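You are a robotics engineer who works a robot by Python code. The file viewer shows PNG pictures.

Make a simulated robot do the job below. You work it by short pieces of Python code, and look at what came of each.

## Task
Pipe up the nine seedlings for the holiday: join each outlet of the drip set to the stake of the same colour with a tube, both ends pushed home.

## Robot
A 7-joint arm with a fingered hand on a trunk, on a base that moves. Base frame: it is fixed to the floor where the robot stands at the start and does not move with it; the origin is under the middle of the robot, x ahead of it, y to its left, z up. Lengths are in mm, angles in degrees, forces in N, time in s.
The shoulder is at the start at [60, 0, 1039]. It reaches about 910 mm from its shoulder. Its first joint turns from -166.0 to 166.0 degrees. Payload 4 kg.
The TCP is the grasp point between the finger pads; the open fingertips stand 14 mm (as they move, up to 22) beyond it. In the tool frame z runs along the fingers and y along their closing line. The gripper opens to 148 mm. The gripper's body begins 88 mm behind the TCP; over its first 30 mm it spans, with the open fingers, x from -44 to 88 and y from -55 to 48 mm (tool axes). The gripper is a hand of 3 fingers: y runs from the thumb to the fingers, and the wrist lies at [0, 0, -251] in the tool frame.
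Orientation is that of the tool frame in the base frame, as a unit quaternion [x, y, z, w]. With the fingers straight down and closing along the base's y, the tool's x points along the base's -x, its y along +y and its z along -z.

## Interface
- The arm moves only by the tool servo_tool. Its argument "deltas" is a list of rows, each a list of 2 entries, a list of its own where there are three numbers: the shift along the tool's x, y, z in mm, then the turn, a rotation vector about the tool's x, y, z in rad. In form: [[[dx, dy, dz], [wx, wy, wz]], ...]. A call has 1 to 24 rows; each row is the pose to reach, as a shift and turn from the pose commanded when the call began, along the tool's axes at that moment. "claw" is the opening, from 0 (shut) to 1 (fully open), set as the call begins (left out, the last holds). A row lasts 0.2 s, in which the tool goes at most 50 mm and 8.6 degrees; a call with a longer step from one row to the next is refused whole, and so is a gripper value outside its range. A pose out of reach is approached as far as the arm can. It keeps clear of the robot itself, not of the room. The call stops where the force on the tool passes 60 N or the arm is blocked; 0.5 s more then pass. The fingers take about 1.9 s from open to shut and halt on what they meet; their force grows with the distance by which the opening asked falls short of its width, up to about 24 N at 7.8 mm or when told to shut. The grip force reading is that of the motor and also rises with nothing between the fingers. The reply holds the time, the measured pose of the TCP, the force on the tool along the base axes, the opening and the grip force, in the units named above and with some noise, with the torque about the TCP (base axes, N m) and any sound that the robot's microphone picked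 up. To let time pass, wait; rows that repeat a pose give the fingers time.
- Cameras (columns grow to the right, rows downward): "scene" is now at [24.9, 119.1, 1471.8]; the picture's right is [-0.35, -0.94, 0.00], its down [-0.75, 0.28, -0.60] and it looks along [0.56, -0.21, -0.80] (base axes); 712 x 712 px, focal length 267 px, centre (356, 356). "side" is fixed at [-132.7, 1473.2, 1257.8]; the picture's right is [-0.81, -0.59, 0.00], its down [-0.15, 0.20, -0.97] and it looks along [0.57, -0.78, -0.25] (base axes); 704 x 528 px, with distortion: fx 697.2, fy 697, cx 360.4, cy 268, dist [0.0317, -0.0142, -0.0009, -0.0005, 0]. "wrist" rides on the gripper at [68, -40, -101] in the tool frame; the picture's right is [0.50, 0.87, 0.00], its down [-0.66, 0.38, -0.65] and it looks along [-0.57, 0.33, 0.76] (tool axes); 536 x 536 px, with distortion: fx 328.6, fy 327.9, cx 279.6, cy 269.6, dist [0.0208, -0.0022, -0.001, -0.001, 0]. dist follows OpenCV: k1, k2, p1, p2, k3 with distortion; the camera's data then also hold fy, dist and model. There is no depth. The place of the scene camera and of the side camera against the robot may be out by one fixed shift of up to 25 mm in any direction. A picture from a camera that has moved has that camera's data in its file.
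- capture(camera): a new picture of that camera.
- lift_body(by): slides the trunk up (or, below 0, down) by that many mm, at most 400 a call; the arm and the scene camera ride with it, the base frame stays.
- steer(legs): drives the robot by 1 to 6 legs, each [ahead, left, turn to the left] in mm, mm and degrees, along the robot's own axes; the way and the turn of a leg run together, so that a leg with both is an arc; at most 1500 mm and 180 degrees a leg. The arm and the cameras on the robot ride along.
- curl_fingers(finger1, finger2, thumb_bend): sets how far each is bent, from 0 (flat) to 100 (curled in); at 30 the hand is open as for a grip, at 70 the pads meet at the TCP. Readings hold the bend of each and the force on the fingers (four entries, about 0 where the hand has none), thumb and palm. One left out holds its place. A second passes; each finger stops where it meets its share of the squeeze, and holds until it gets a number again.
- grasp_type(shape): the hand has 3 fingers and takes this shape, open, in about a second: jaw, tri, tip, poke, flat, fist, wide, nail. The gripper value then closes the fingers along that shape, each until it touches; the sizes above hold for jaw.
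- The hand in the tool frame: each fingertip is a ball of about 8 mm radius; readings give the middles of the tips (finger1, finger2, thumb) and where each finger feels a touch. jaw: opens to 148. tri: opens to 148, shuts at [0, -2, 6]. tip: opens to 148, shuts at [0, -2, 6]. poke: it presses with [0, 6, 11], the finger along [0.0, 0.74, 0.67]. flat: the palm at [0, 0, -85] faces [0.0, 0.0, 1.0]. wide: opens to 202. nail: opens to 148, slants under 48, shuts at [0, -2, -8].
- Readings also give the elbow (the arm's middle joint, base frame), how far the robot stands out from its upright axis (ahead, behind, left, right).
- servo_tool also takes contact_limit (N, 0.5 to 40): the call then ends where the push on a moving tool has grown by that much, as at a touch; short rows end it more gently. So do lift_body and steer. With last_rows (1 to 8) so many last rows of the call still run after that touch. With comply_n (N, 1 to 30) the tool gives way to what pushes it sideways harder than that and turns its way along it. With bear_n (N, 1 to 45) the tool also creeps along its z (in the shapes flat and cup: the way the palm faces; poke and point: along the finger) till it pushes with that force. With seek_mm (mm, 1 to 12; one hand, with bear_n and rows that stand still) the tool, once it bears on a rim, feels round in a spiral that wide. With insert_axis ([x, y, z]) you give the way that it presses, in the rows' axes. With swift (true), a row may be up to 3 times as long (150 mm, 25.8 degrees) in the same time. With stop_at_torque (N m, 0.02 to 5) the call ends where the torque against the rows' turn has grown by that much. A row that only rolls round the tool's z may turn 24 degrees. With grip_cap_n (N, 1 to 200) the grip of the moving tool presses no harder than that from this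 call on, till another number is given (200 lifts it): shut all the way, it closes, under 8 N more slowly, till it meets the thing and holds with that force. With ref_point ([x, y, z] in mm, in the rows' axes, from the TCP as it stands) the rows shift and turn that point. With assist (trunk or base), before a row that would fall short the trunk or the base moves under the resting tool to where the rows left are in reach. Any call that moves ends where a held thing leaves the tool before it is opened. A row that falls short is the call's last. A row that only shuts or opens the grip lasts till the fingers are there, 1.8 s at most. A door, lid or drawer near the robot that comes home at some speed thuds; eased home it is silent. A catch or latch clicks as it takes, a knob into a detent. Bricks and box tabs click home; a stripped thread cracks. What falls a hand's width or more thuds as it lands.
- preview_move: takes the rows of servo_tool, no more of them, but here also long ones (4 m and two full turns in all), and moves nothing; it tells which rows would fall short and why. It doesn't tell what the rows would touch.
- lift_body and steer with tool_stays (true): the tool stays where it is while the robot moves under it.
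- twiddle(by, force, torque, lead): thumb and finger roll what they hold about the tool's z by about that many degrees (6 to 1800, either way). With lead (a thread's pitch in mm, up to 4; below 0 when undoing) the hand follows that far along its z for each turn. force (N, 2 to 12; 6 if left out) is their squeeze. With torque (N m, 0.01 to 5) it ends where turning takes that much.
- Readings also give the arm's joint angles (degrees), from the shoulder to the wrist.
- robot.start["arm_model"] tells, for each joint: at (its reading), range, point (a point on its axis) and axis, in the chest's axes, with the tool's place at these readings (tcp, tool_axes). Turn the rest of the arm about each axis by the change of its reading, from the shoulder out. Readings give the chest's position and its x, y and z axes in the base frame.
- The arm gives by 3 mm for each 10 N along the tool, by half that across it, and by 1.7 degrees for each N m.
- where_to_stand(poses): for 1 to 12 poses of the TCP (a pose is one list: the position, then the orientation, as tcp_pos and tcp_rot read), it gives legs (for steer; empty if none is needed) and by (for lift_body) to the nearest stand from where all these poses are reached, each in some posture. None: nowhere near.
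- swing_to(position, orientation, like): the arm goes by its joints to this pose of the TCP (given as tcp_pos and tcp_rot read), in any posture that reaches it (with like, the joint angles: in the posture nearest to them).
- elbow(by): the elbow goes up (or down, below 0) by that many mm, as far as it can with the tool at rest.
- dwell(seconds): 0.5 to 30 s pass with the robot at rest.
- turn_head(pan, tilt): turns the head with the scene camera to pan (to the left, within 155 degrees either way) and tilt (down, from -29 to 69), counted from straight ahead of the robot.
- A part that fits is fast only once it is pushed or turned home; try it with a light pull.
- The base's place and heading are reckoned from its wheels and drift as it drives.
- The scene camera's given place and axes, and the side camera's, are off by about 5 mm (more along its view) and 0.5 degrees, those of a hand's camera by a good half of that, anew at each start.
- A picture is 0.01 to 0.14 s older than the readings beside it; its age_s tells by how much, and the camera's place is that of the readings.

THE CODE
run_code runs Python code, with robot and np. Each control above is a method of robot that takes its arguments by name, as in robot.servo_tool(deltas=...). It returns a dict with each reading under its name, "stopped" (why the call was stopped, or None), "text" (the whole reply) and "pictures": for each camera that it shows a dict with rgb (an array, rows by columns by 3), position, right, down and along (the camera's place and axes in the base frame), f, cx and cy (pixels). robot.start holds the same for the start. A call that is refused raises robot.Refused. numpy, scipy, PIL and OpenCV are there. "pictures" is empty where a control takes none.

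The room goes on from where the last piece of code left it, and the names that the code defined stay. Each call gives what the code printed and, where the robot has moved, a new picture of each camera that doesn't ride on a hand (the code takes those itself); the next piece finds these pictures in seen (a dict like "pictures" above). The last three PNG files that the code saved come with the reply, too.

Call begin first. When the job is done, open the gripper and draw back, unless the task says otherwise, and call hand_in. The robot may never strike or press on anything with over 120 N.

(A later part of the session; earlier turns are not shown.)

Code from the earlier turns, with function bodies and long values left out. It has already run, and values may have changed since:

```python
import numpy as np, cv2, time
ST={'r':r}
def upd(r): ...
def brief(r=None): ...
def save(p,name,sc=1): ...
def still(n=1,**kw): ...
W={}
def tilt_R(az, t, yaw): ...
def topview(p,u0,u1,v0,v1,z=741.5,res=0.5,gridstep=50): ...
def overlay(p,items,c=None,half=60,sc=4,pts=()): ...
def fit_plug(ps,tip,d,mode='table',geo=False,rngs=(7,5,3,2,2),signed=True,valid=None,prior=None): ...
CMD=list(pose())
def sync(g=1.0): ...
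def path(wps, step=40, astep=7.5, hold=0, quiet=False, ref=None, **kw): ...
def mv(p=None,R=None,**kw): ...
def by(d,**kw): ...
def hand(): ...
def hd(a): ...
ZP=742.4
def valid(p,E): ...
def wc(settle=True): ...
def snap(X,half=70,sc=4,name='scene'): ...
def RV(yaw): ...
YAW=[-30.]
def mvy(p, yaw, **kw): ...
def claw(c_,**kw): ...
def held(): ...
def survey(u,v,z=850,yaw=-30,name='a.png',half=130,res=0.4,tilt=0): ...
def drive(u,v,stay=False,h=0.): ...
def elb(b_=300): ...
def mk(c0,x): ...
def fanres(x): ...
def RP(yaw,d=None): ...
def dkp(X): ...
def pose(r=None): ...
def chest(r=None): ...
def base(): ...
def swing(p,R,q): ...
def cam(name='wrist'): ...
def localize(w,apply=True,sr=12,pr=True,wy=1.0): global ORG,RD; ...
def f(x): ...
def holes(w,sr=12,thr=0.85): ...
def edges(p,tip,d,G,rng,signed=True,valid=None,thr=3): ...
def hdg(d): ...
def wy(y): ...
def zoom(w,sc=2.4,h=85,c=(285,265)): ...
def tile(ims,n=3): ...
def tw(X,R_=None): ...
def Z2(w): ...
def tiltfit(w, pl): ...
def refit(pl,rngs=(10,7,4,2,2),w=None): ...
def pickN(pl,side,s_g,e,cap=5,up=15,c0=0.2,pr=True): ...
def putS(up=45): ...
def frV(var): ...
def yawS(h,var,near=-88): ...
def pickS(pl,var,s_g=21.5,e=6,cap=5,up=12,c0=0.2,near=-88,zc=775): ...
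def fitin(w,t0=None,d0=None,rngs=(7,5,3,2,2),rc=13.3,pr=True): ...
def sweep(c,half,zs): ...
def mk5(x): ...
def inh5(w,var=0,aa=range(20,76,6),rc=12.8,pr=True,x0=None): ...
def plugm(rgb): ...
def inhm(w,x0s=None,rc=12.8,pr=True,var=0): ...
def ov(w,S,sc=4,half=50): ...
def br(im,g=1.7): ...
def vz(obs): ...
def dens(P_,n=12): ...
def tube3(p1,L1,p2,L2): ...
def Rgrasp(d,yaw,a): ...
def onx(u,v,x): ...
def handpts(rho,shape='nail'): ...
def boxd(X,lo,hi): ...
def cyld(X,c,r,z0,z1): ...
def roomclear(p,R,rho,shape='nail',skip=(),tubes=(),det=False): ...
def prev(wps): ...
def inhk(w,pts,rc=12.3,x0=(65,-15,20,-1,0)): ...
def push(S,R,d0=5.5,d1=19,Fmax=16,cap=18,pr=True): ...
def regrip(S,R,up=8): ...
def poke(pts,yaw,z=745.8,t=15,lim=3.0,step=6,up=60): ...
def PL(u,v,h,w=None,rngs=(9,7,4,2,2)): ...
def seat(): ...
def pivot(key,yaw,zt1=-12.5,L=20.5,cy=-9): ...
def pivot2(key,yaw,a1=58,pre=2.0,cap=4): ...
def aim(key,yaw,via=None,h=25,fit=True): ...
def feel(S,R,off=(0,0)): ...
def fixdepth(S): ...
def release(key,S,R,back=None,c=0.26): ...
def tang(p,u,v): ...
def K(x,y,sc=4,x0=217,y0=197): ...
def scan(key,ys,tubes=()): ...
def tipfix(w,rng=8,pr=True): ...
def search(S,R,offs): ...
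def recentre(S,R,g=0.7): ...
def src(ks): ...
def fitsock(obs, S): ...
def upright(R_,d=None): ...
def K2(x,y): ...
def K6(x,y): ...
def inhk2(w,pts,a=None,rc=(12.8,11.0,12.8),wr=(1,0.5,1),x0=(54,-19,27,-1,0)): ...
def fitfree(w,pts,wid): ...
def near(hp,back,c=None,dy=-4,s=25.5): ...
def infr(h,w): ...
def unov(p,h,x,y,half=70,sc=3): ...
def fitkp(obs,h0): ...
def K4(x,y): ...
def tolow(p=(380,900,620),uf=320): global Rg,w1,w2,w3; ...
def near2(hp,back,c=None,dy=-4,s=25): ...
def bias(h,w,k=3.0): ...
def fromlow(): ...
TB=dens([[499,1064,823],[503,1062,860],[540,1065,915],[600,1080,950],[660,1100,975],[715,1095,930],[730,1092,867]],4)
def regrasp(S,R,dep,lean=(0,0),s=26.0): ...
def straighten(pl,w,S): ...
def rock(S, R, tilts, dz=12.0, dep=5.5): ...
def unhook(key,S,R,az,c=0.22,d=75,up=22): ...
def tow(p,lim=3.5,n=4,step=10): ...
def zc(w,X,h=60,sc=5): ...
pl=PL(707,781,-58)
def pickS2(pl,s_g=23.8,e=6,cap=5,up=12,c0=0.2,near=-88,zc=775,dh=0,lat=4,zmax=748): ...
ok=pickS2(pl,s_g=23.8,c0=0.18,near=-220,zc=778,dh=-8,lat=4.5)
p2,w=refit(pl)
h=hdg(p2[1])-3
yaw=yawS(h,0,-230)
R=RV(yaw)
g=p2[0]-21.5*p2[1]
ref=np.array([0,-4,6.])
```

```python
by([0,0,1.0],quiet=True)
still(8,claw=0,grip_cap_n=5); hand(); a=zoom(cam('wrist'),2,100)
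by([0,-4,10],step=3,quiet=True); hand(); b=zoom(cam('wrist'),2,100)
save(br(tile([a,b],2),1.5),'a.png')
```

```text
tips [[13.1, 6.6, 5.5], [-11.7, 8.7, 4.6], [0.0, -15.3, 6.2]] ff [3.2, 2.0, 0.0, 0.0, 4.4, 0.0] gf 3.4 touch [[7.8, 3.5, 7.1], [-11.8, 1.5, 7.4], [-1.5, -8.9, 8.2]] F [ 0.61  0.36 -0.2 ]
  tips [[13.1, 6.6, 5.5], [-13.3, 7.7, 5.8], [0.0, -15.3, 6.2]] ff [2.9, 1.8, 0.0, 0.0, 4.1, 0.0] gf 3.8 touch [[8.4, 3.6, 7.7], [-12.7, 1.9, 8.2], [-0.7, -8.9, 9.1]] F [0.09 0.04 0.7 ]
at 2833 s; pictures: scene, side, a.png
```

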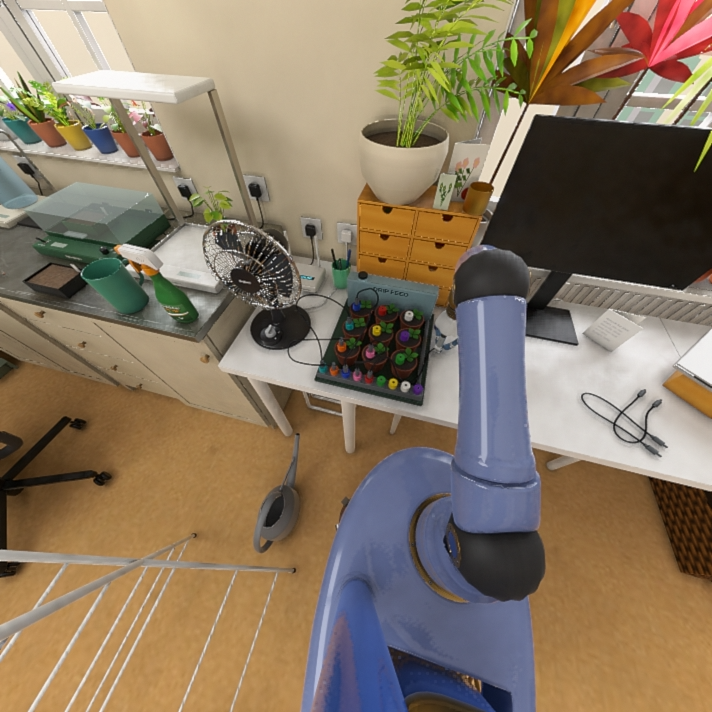

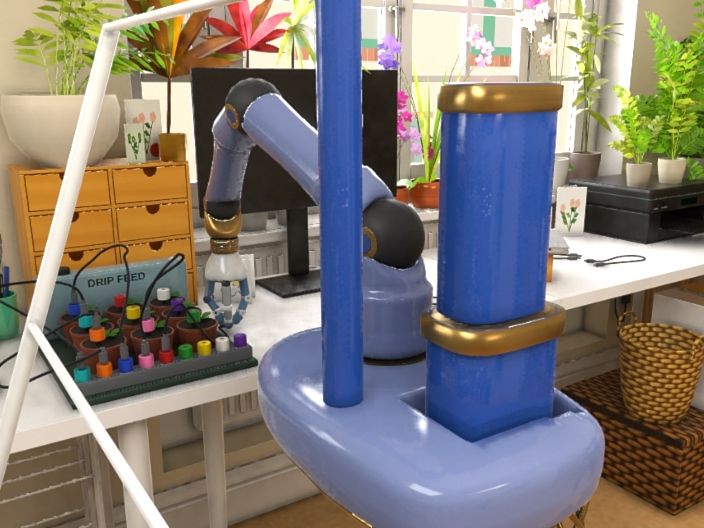

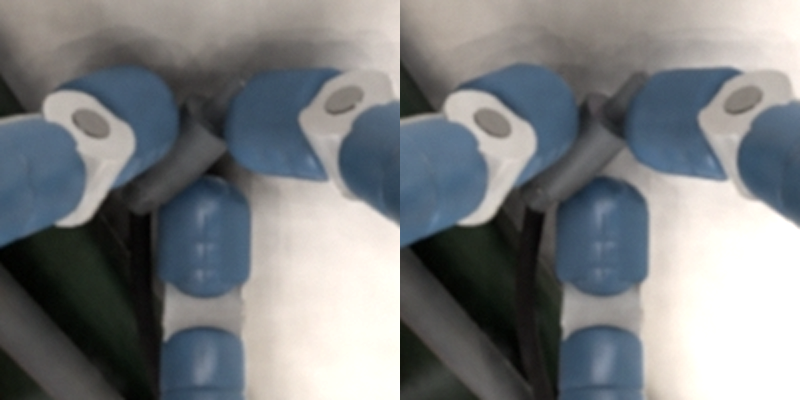

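```python
r=path([([660,750,762],None),([590,715,762],None),([530,700,762],None)],step=12,quiet=True); hand(); upd(robot.dwell(seconds=2))
r=mv([560,712,753],step=8,quiet=True)
r=by([0,0,-8],step=1,contact_limit=2,quiet=True); s0=snap(np.array([560,780,760.]),80,4,'side')
claw(0.25,grip_cap_n=200); sync(); by([0,0,50],step=10,quiet=True); upd(robot.dwell(seconds=1)); s1=snap(np.array([560,780,760.]),80,4,'side')
survey(590,750,850,-200,half=110,res=0.3); save(tile([s0,s1],2),'b.png')
```

```text
tips [[11.0, 7.3, 4.8], [-12.8, 7.4, 5.7], [0.0, -15.3, 6.2]] ff [2.7, 1.7, 0.0, 0.0, 4.1, 0.0] gf 3.5 touch [[9.2, 3.0, 7.9], [-12.2, 1.5, 8.2], [-1.4, -8.6, 8.9]] F [-0.43  0.26 -0.1 ]
t 2841.6 pos [558.65 711.97 749.62] F [ 0.71 -0.68  0.8 ] w 14.1 gf 4.2 q [-8, 38, -18, 118, 25, 28, 116] stop stopped in row 5: the force on the tool changed by as much as was asked; the commanded pose now lies on the row's line, as far along as the tool got
at 2851 s; pictures: scene, side, a.png, b.png
```

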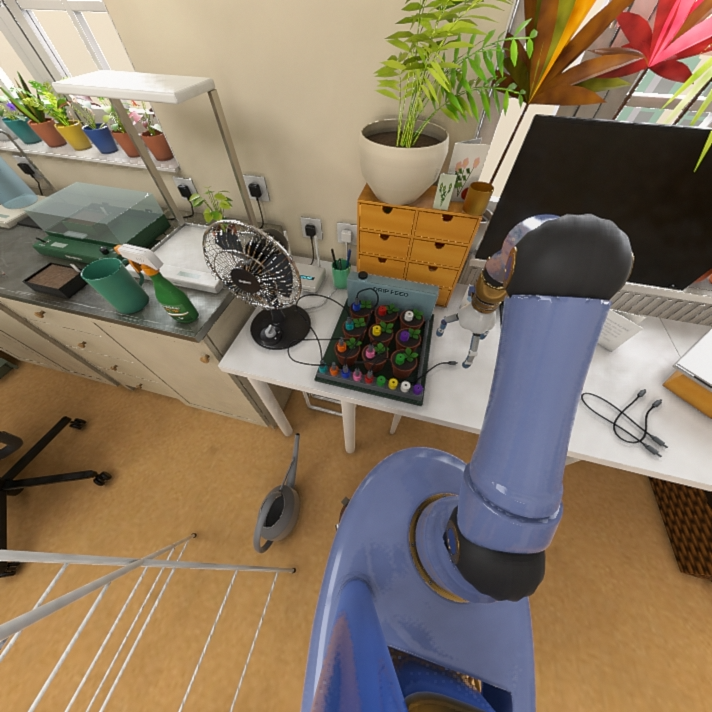

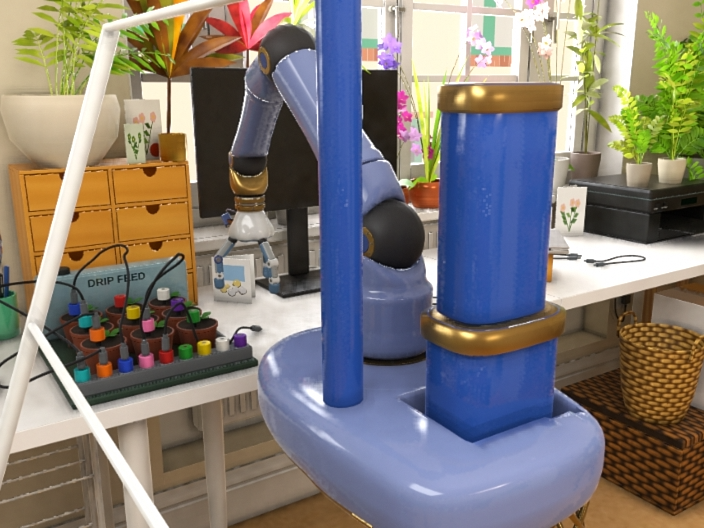

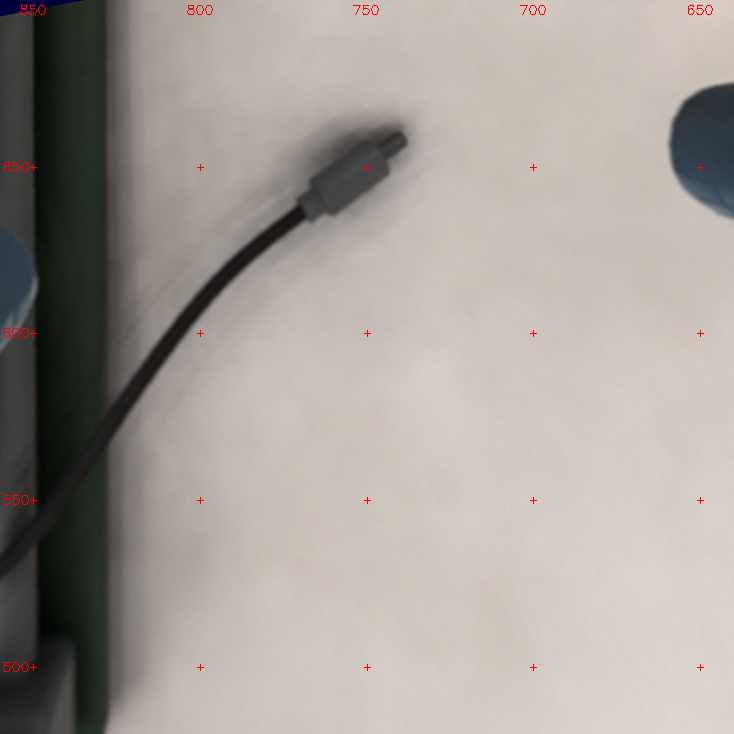

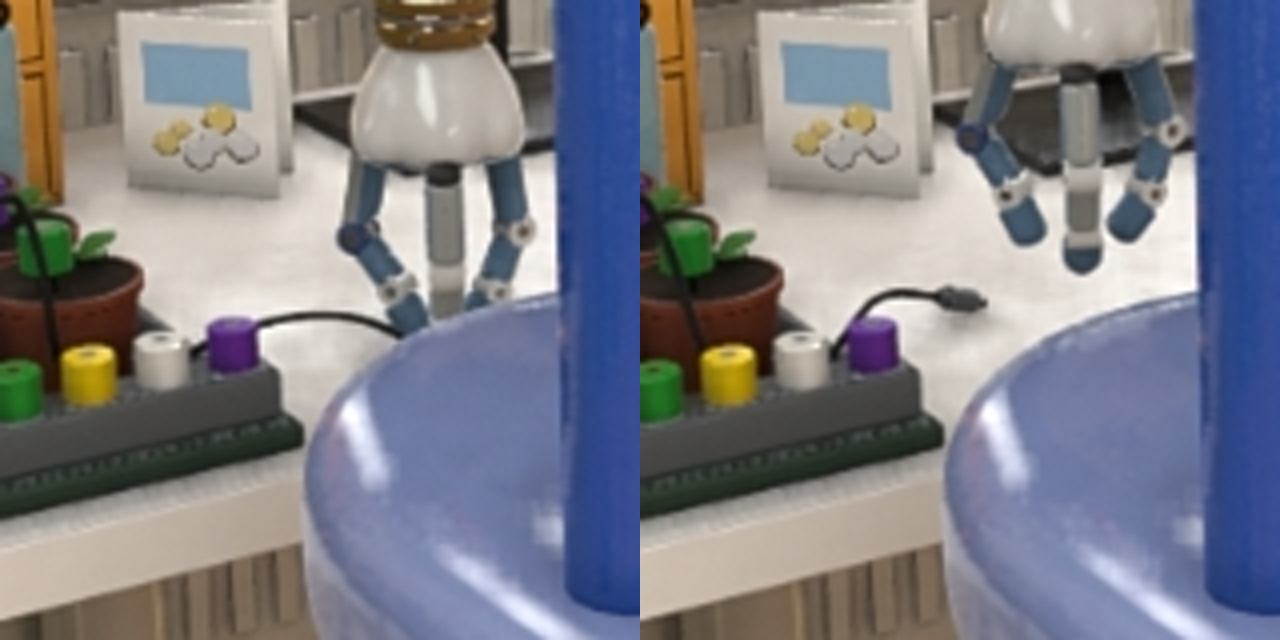

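```python
pl=PL(659,738,-57)
mvy([620,720,860],60,step=25,quiet=True)
drive(120,500,stay=True); brief(ST['r']); print(robot.start['arm_model'] if False else [j['range'] for j in robot.start['arm_model']['joints']] if isinstance(robot.start['arm_model'],dict) and 'joints' in robot.start['arm_model'] else type(robot.start['arm_model']))
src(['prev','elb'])
```

```text
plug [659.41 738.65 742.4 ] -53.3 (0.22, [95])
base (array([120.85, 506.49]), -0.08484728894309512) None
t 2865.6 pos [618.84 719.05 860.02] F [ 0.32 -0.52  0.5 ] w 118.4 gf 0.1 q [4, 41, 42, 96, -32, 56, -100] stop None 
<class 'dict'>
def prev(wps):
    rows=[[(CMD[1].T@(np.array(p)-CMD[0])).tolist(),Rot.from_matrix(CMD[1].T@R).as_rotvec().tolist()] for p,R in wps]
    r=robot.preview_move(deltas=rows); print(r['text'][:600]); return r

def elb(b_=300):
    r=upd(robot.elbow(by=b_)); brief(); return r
at 2866 s; pictures: scene, side
```

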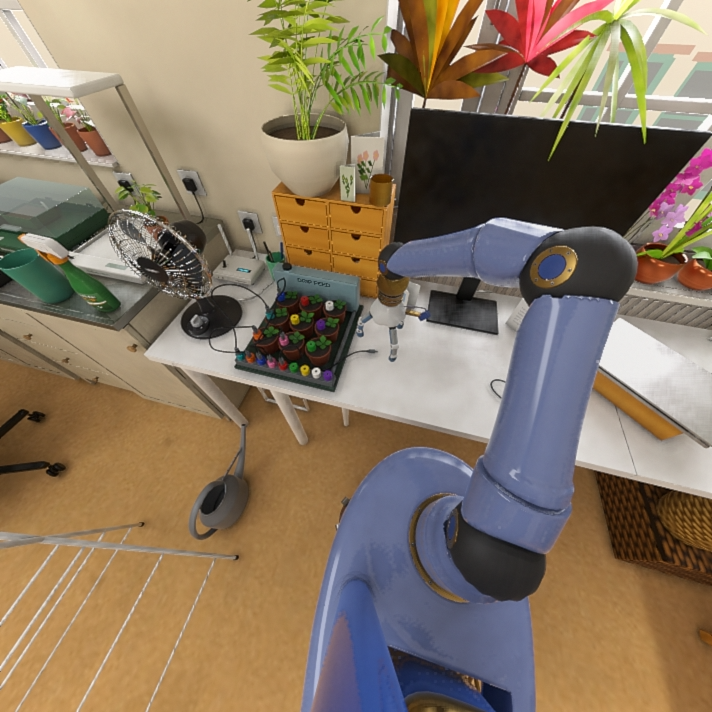

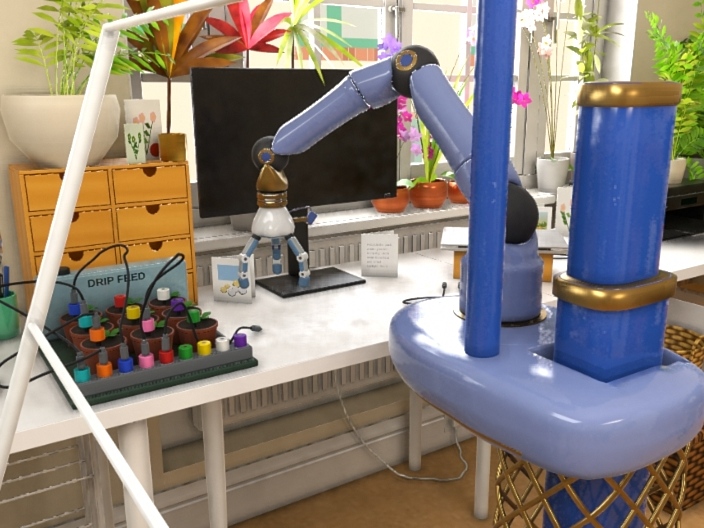

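```python
mvy([620,790,910],60,step=25,quiet=True); w=wc(); localize(w,sr=18); w=wc(); localize(w)
r=mvy([650,745,820],126.7,step=25)
if not r['stopped']:
    ok=pickS2(pl,s_g=23.8,c0=0.2,near=127,zc=775); print(ok)
    if ok: save(br(seat(),1.4),'a.png')
```

```text
loc n 9 shift [-0.77 -0.55 -0.68 -0.03] res 0.48
loc n 9 shift [-0.04 -0.01  0.11 -0.  ] res 0.52
t 2870.2 pos [651.45 745.09 818.79] F [ 0.38 -0.93 -0.5 ] w 118.4 gf 0.1 q [4, 55, 51, 87, -47, 61, -158] stop None 
refit [ 0.17 -0.75  0.  ] -53.7 (0.17, [108])
t 2879.1 pos [643.85 754.95 736.49] F [-1.21  0.05  2.6 ] w 28.9 gf 0.1 q [-4, 61, 42, 88, -56, 54, -148] stop stopped in row 16: the force on the tool changed by as much as was asked; the commanded pose now lies on the row's line, as far along as the tool got 
z1 744.4309924879827
  tips [[18.7, 11.1, -7.5], [-19.4, 11.5, -9.5], [0.2, -22.7, -8.0]] ff [0.0, 1.8, 0.0, 0.1, 0.1, 0.0] gf 0.1 touch [None, [-20.2, 10.9, -0.7], None] F [-1.21  0.05  2.6 ]
  tips [[12.6, 7.2, -9.1], [-11.3, 7.1, -8.5], [0.2, -15.2, -9.2]] ff [2.9, 1.3, 0.0, 0.2, 3.9, 0.1] gf 4.8 touch [[10.0, 3.1, -6.7], [-7.9, 0.7, -11.5], [-0.1, -10.1, -9.2]] F [0.28 0.11 0.8 ]
True
  tips [[11.1, 6.9, -9.6], [-7.6, 5.6, -10.0], [-0.1, -13.6, -8.8]] ff [6.9, 6.2, 0.0, 0.0, 10.9, 0.1] gf 12.2 touch [[7.6, 2.6, -4.5], [-6.2, 1.5, -13.3], [0.2, -10.0, -10.1]] F [-0.26  0.11 -1.4 ]
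at 2887 s; pictures: scene, side, p.png, a.png
```

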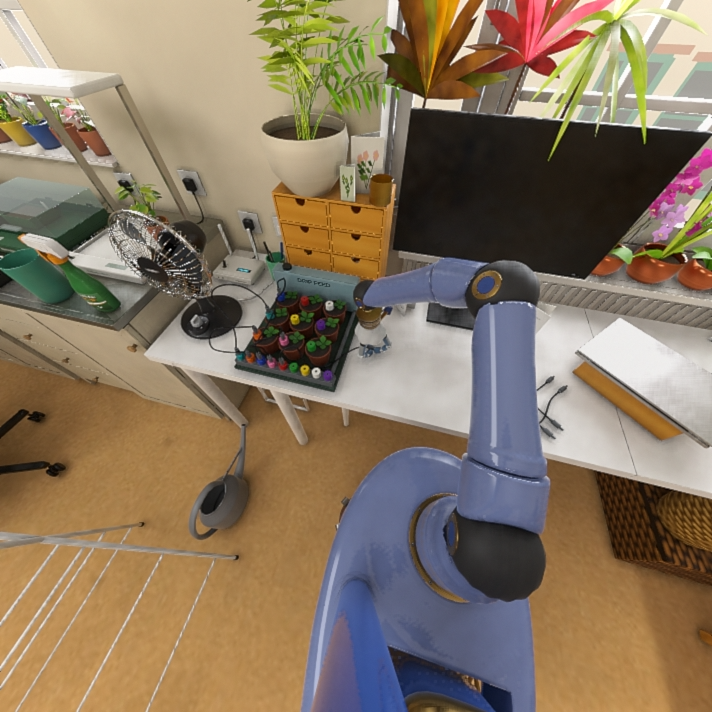

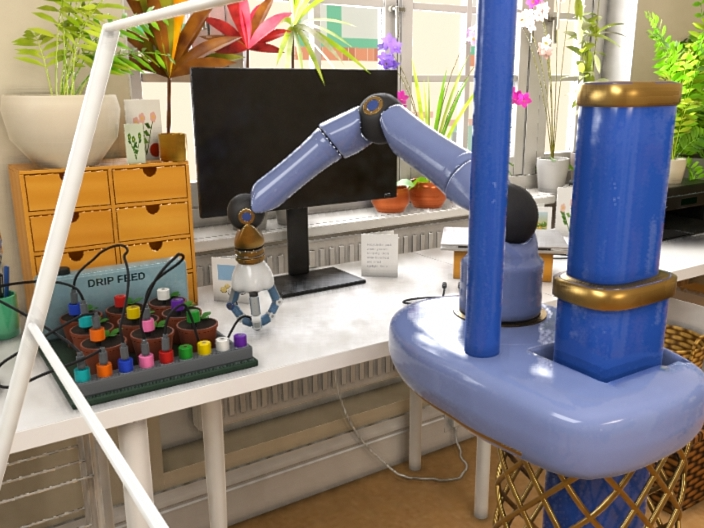

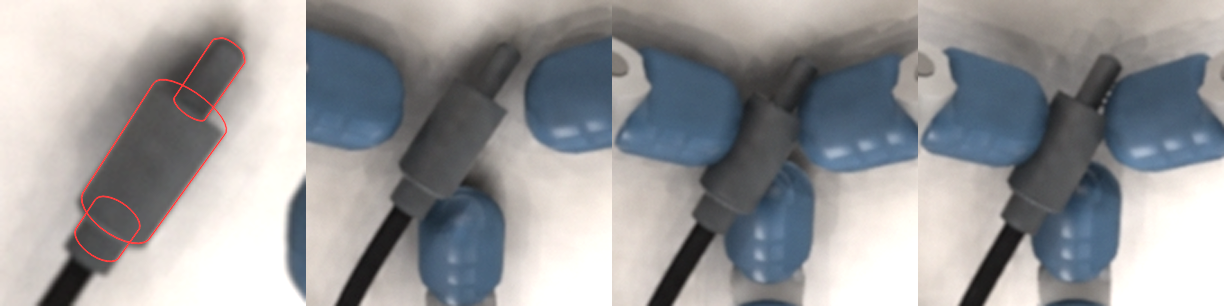

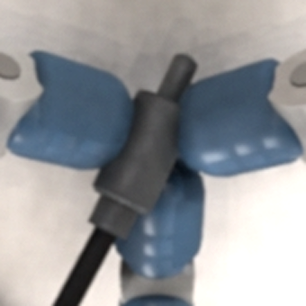

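```python
w=wc(); im=inhm(w,x0s=[(20,-5,20,-3,0),(30,-10,22,-3,0)]); save(tile([im,zoom(w,3,68,(295,240))],2),'a.png',1.3); hand()
```

```text
inhand tip [25.55 -9.37 -4.19] d [ 0.84 -0.06  0.54] x [ 32.66  -4.23  24.36  -7.46 -10.5 ] err 267.9 r [15.6 18.4 11.5] s [16.1 31.9 23.8] [(268.1, 21)]
  tips [[11.1, 6.9, -9.6], [-7.6, 5.6, -10.0], [-0.1, -13.6, -8.8]] ff [6.9, 6.2, 0.1, 0.0, 11.0, 0.0] gf 12.1 touch [[7.9, 2.9, -4.3], [-6.3, 1.3, -13.2], [-0.4, -10.1, -10.6]] F [-0.59 -0.67  0.1 ]
at 2887 s; pictures: scene, side, a.png
```

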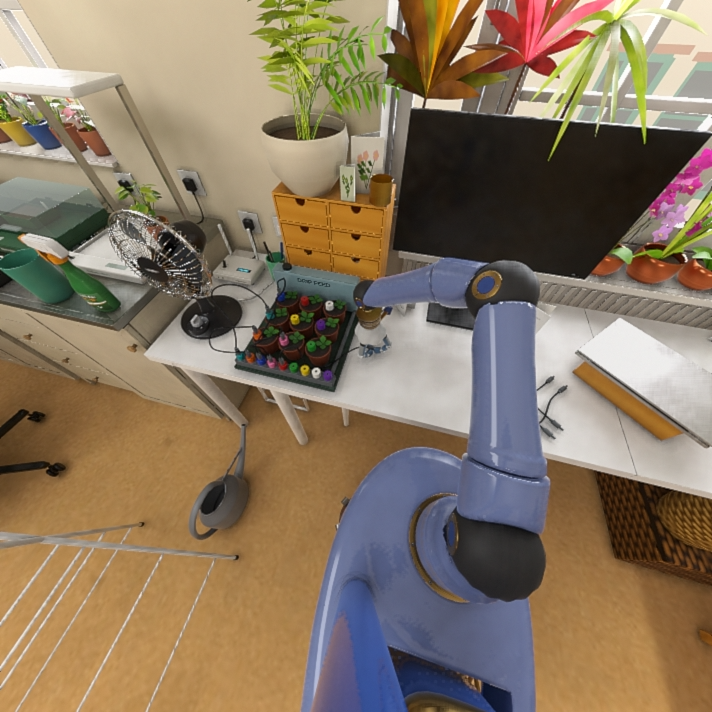

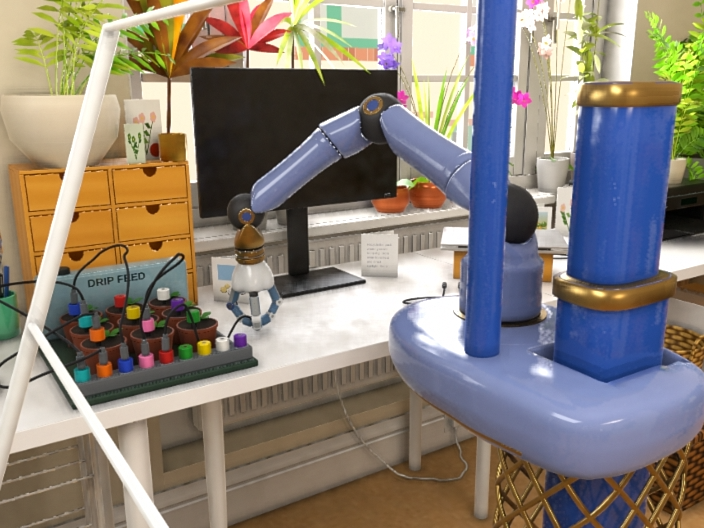

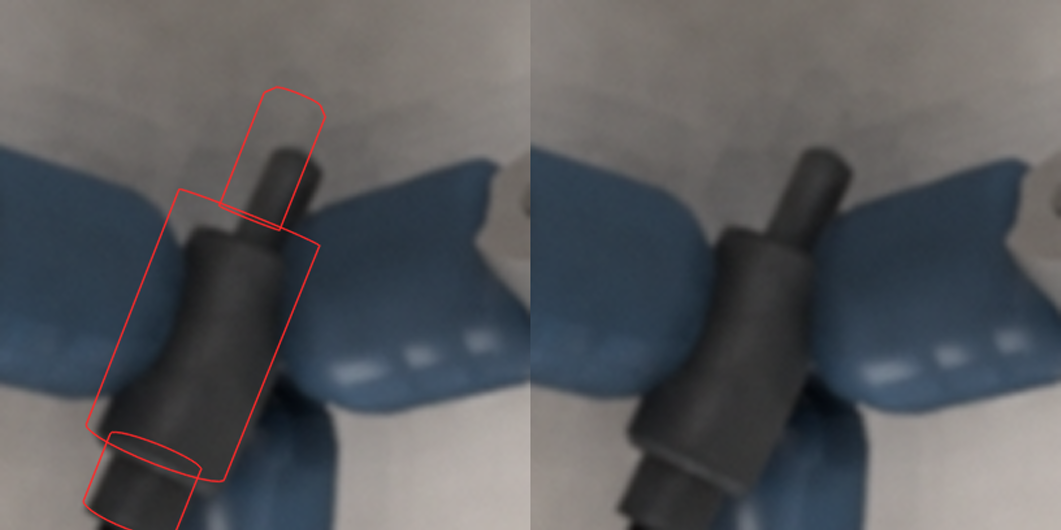

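```python
k=lambda x,y:(227+x/3.9,172+y/3.9)
im=inhk2(w,[(0.5,k(296,160)),(11.5,k(238,262)),(32.3,k(160,455))],a=None,rc=(12,12,12),wr=(1,1,1),x0=(30,-5,20,-3,0)); save(br(im,1.6),'a.png',1.3)
```

```text
inhand tip [15.01 -2.15  7.08] d [0.65 0.08 0.76] x [49.09  6.72 21.37 -3.89 -0.87] res [-1.1  0.3  2.4 -0.6 -0.4  0.7  0.9 -0.5 -2.2  0. ] s [14.5 27.  22.7] r [12.9 11.5  9.8] dist 126.2
at 2887 s; pictures: a.png
```

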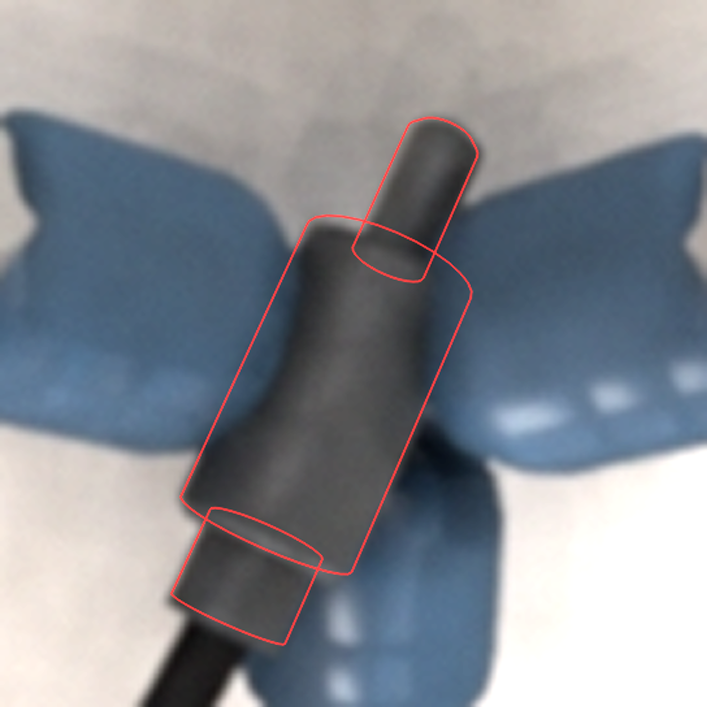

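```python
r=by([0,0,-20],step=1.5,contact_limit=2,quiet=True)
claw(0.24,grip_cap_n=200); sync(); by([0,0,35],step=10,quiet=True,claw=0.3); upd(robot.dwell(seconds=1))
r=mv(np.array([645,755,790.]),RV(126),quiet=True); W['a']=w=wc(); save(topview(w,570,730,680,840,res=0.25,z=ZP),'a.png'); pl=PL(660,740,-54)
```

```text
t 2890.1 pos [644.49 754.45 737.19] F [-0.35  0.07  0.3 ] w 12.8 gf 12.1 q [-4, 60, 42, 89, -56, 53, -148] stop stopped in row 12: the force on the tool changed by as much as was asked; the commanded pose now lies on the row's line, as far along as the tool got 
plug [660.  740.  742.4] -54.0 (0.0, [0])
at 2896 s; pictures: scene, side, a.png
```

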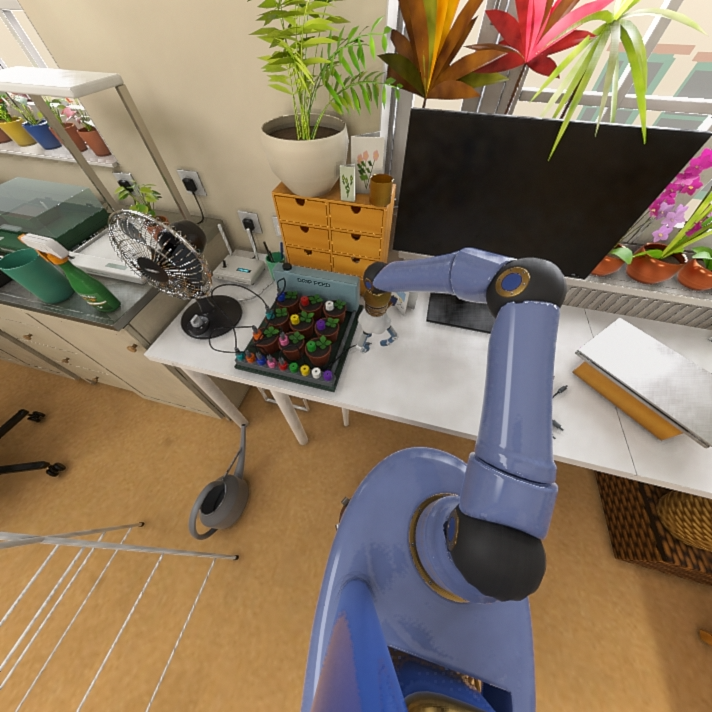

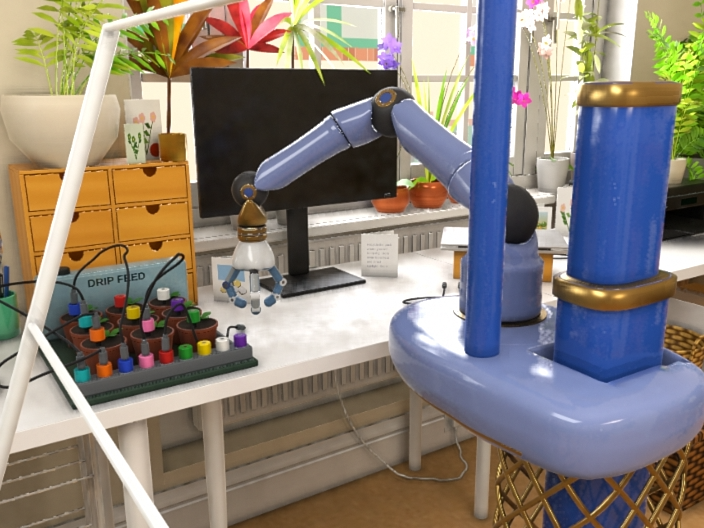

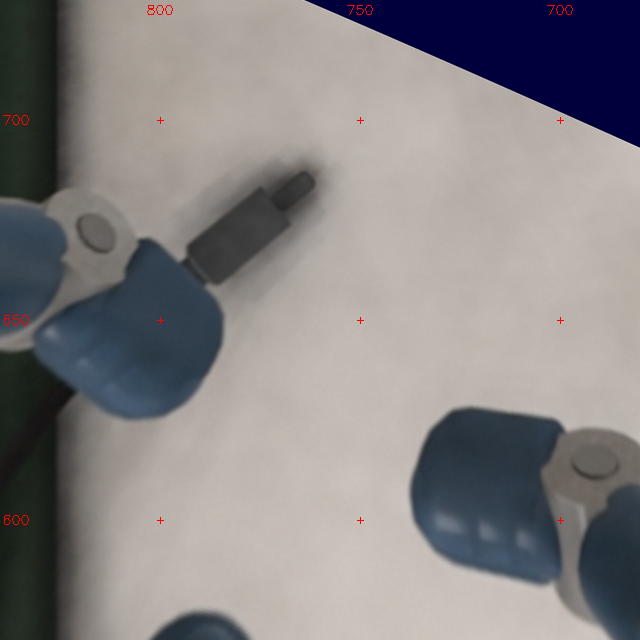

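```python
claw(0.7); r=mvy([672,775,790],124,quiet=True); wa=wc()
r=mvy([668,760,795],50,quiet=True); wb=wc()
import inspect
h=fit_plug([wa,wb],np.array([686,762,742.]),hd(-52),mode='free',valid=valid,rngs=(9,7,4,2,2)); print(h)
save(br(tile([overlay(wa,[h[:2]],half=60,sc=4),overlay(wb,[h[:2]],half=60,sc=4)],2),1.3),'a.png')
```

```text
(array([684.21, 764.28, 736.52]), array([ 0.59, -0.72, -0.36]), array([10.8 , 32.3 , 38.6 ,  2.75,  6.4 ,  4.2 ]), (0.24, [122, 101]))
at 2902 s; pictures: scene, side, a.png
```

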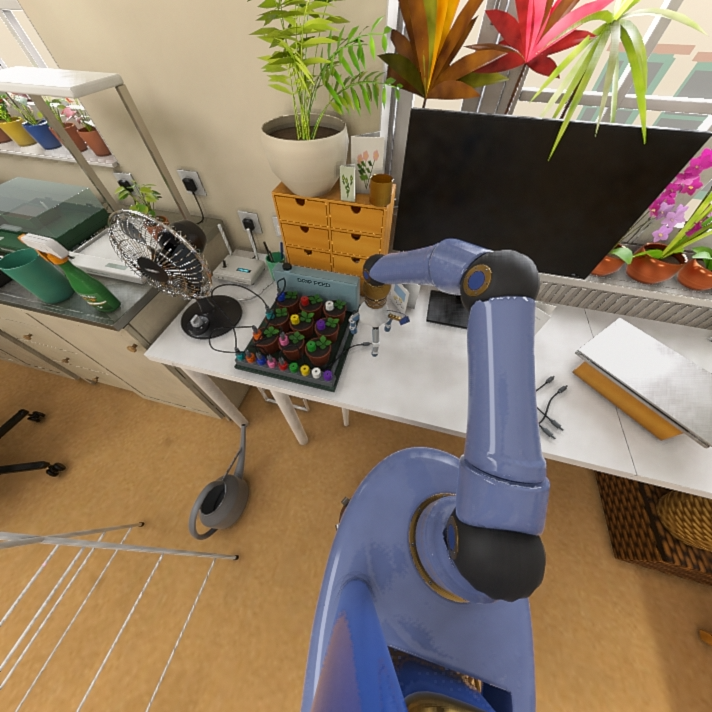

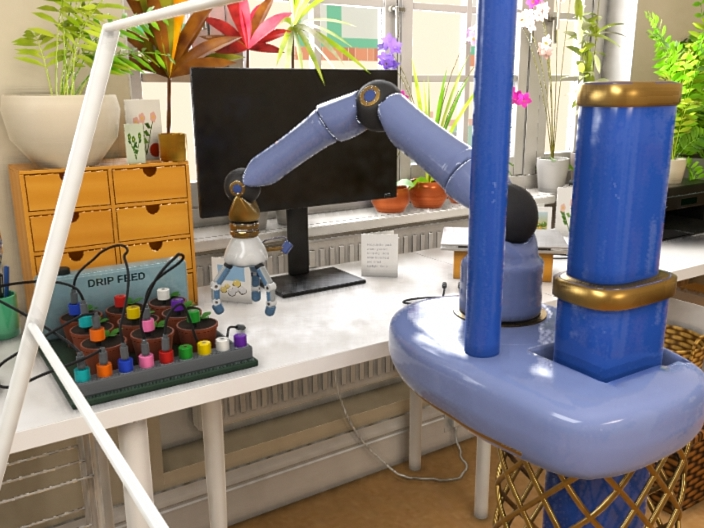

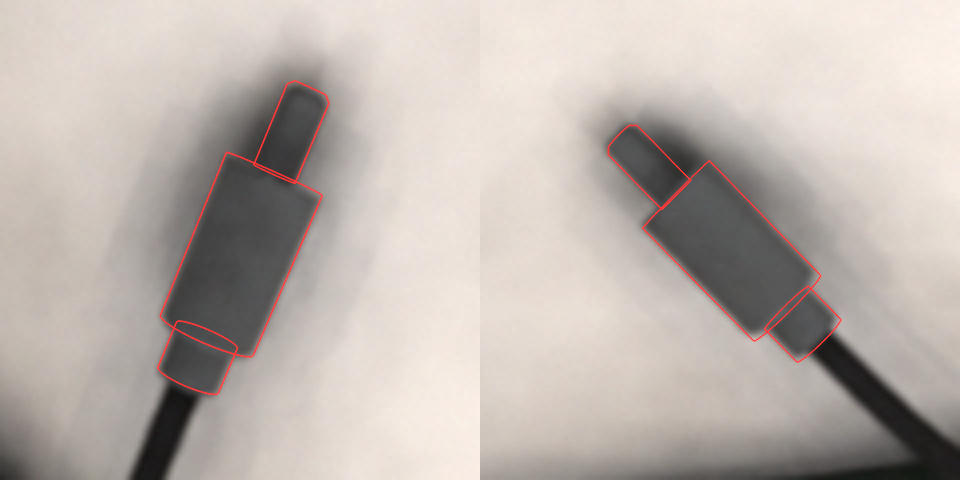

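```python
hh=hdg(h[1]); yaw=hh+180; print(yaw)
g=h[0]-25.0*h[1]; ex,es=frV(0); ref=4*es+[0,0,-8]
r=mvy(np.r_[g[:2],790],yaw,quiet=True,claw=0.3); R=tilt_R(hh+180,10,yaw)
r=mv(np.r_[g[:2],768],R,ref=ref,quiet=True,claw=0.21,step=10,hold=2); w=wc(); i0=overlay(w,[h[:2]],half=51,sc=3)
r=mv(np.r_[g[:2],756],R,ref=ref,quiet=True,step=5)
r=path([(np.r_[g[:2],743],R)],ref=ref,step=1.0,contact_limit=2.0,quiet=True); print(tw(ref)); hand(); i1=zoom(cam('wrist'),1.8)
save(br(tile([i0,i1],2),1.3),'a.png',1.5)
```

```text
129.37134641068235
t 2910.6 pos [666.82 778.83 737.29] F [0.48 0.41 2.2 ] w 31.5 gf 0.1 q [-10, 63, 40, 80, -56, 58, -151] stop stopped in row 13: the force on the tool changed by as much as was asked; the commanded pose now lies on the row's line, as far along as the tool got 
[669.06 782.42 745.17]
  tips [[20.3, 11.5, -8.3], [-20.1, 11.6, -8.2], [-0.3, -24.0, -8.2]] ff [0.0, 1.5, 0.1, 0.0, 0.1, 0.1] gf 0.1 touch [None, [-23.6, 10.3, -1.0], None] F [0.48 0.41 2.2 ]
at 2911 s; pictures: scene, side, a.png
```

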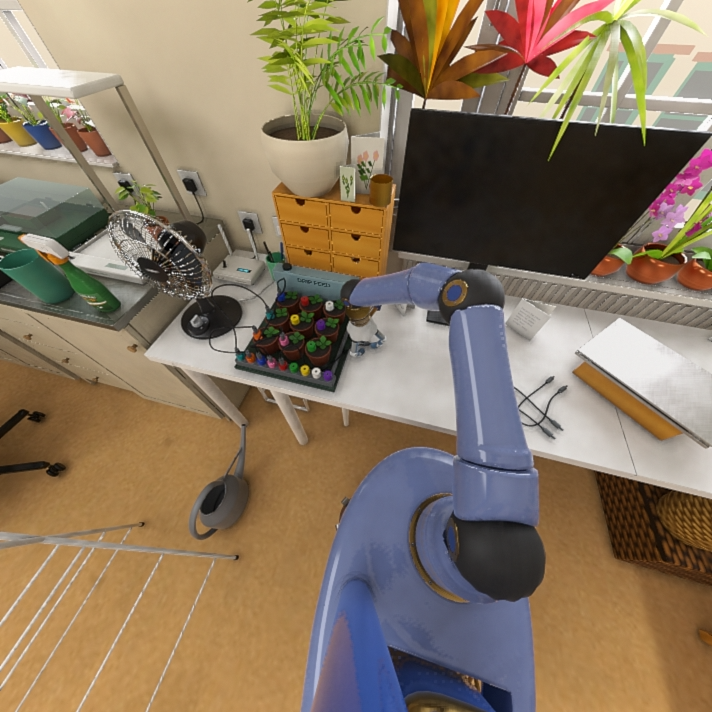

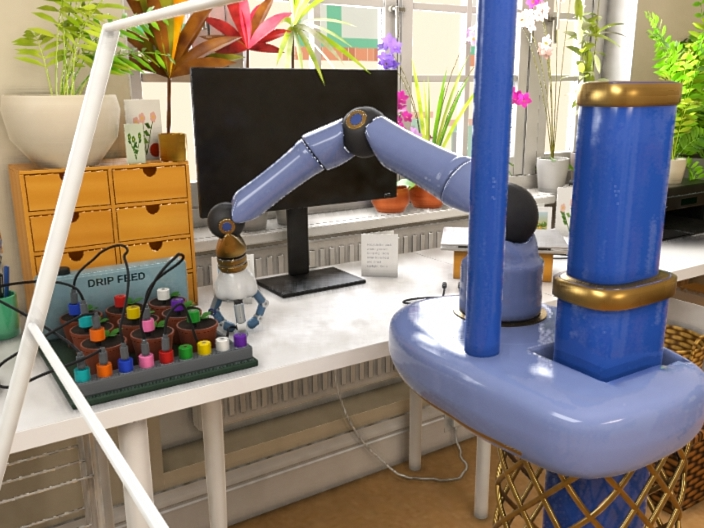

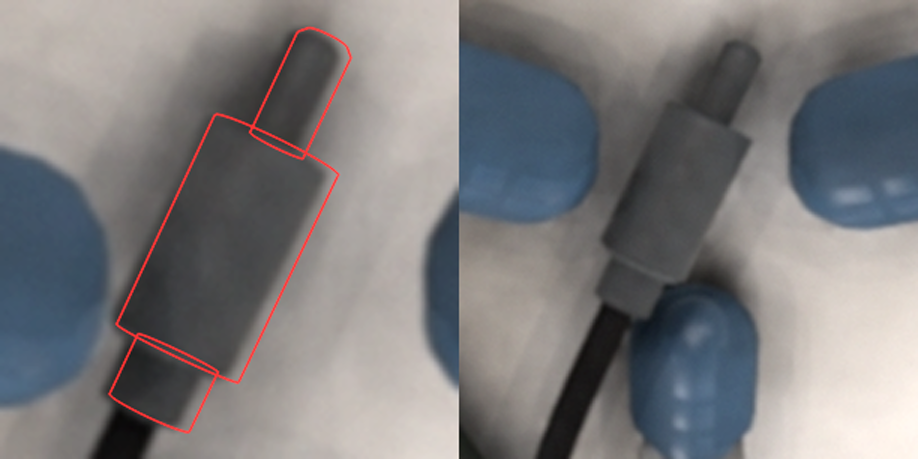

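```python
by([0,0,0.8],quiet=True)
still(8,claw=0,grip_cap_n=5); hand(); i0=zoom(cam('wrist'),1.8)
by([0,0,12],step=4,quiet=True); i1=zoom(cam('wrist'),1.8); hand()
i2=seat(); by([0,-10,40],step=10,quiet=True); w=wc(); hand()
save(br(tile([i0,i1,i2],3),1.3),'a.png',1.3); save(br(zoom(w,4,75,(285,245)),1.3),'b.png')
```

```text
tips [[11.8, 7.7, -9.6], [-9.1, 5.6, -9.5], [-0.1, -15.7, -8.3]] ff [2.0, 1.1, 0.1, 0.0, 2.8, 0.0] gf 3.5 touch [[9.8, 0.7, -3.8], [-6.7, 1.5, -10.9], [1.3, -9.8, -8.9]] F [0.79 0.97 0.5 ]
  tips [[11.3, 8.4, -9.0], [-10.1, 6.8, -10.3], [-0.1, -15.7, -8.3]] ff [2.0, 0.9, 0.1, 0.0, 2.8, 0.1] gf 3.7 touch [[8.7, 2.0, -5.8], [-6.1, 0.8, -11.1], [1.4, -9.4, -8.3]] F [-0.15 -0.17  0.7 ]
  tips [[10.1, 7.3, -8.5], [-8.3, 5.2, -8.3], [-0.3, -14.8, -9.0]] ff [5.6, 4.7, 0.0, 0.0, 8.0, 0.1] gf 8.3 touch [[8.0, 1.7, -6.0], [-4.9, 0.9, -10.2], [1.5, -9.9, -8.8]] F [0.69 0.17 0.5 ]
  tips [[9.7, 6.7, -8.9], [-8.3, 5.2, -8.3], [-0.3, -14.8, -9.0]] ff [6.0, 4.5, 0.1, 0.1, 8.2, 0.0] gf 8.1 touch [[7.7, 1.9, -6.5], [-4.8, 1.5, -9.3], [1.8, -9.9, -8.5]] F [-0.7 -0.4 -0.2]
at 2920 s; pictures: scene, side, a.png, b.png
```

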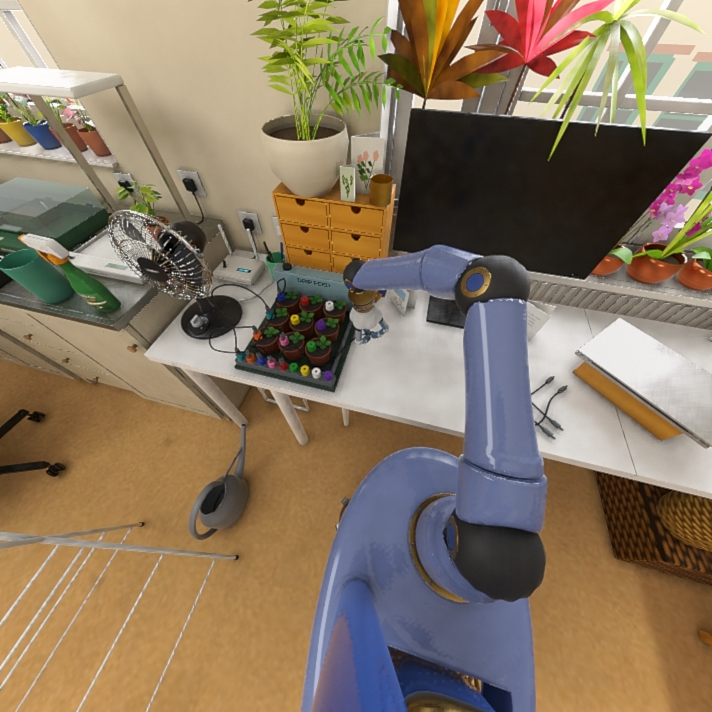

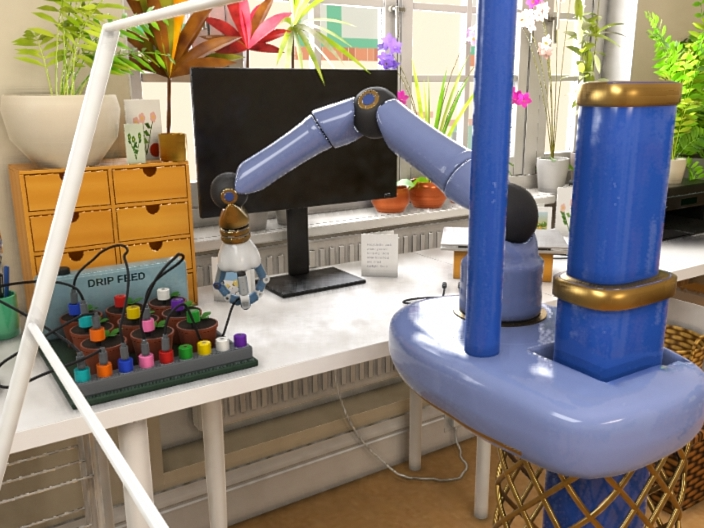

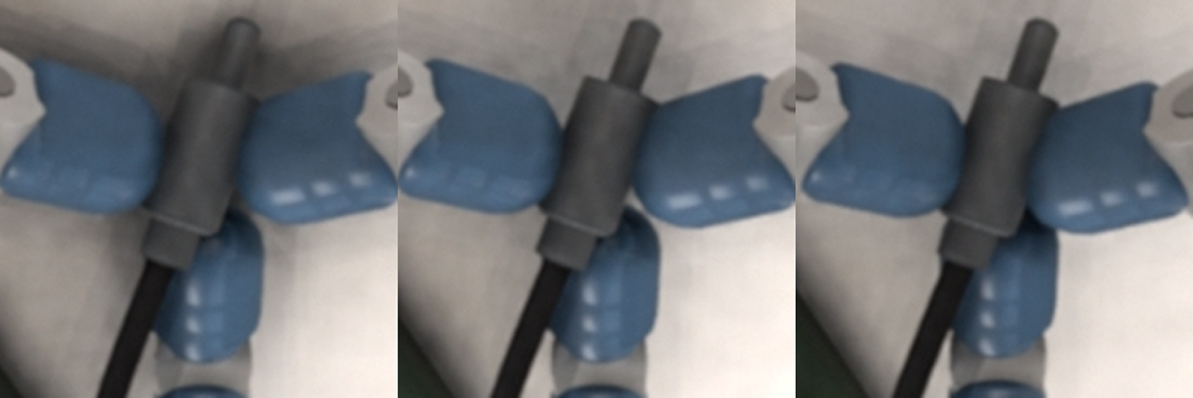

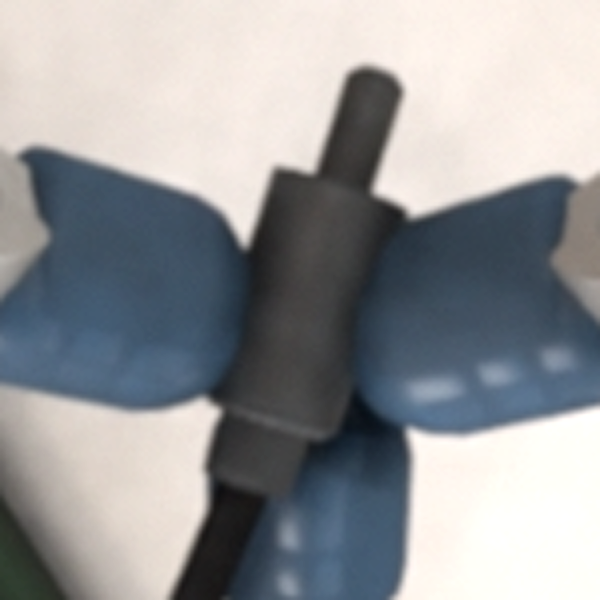

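```python
im=inhk2(w,[(0.5,K4(376,77)),(10.8,K4(340,188)),(32.3,K4(268,418)),(38.6,K4(250,478))],a=None,rc=(12,12,12),wr=(1,1,1),x0=(38,-7,23,-6,0))
save(br(im,1.4),'a.png')
scan('s_red',[20,35,50,57,65,75,85,95],tubes=[TB])
```

```text
inhand tip [23.51 -6.92  7.71] d [ 0.77 -0.1   0.64] x [39.47 -7.69 29.   -3.71 -2.88] res [-0.1  0.1  0.3 -0.3  0.4 -0.8 -0.3  1.   0.  -0.3 -0.9  0. ] s [22.5 35.8 28. ] r [12.  11.7 11.1] dist 122.0
[(20, 4.2, 's_purple', 52, -2.6), (35, 5.9, 's_yellow', 8, -4.2), (50, 15.2, 's_yellow', 8, 10.4), (57, 19.0, 'tank', 34, 14.3), (65, 12.8, 'tank', 34, 7.4), (75, 6.1, 'tank', 34, -0.1), (85, 1.0, 'tank', 34, -5.8), (95, -6.5, 'tank', 52, -9.8)]
at 2920 s; pictures: a.png
```

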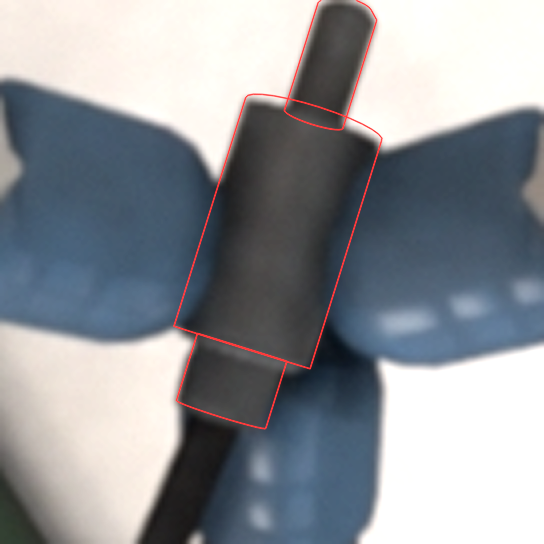

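```python
r=path([([665,780,880],RV(100)),([655,800,1000],RV(70))],step=15,contact_limit=4,quiet=True); YAW[0]=70; hand()
s0=snap(np.array([600,900,900.]),120,3,'side')
drive(110,765,stay=True); elb(100); hand()
s1=snap(np.array([600,900,900.]),120,3,'side'); w=wc(); localize(w,sr=16)
save(tile([s0,s1],2),'a.png'); save(w,'b.png',1.3)
```

```text
tips [[9.3, 6.8, -8.7], [-7.8, 5.8, -9.7], [-0.3, -14.8, -9.0]] ff [5.9, 5.6, 0.1, 0.1, 8.3, 0.1] gf 8.5 touch [[7.8, 2.1, -8.0], [-3.9, 2.2, -10.5], [1.1, -10.2, -9.2]] F [0.56 0.23 0.1 ]
base (array([107.34, 750.87]), 0.3530039975203003) None
t 2935.4 pos [ 654.31  794.35 1001.49] F [ 0.82  0.12 -1.  ] w 10.8 gf 8.6 q [21, 27, 36, 86, -16, 72, -143] stop None 
  tips [[9.3, 6.8, -8.7], [-7.8, 5.8, -9.7], [-0.3, -14.8, -9.0]] ff [5.9, 5.5, 0.0, 0.0, 8.4, 0.0] gf 8.6 touch [[7.7, 2.2, -8.7], [-3.5, 1.8, -9.4], [1.5, -9.5, -8.9]] F [ 0.82  0.12 -1.  ]
loc n 2 shift [ 1.15 -0.69 -0.31 -0.02] res 0.05
at 2936 s; pictures: scene, side, a.png, b.png
```

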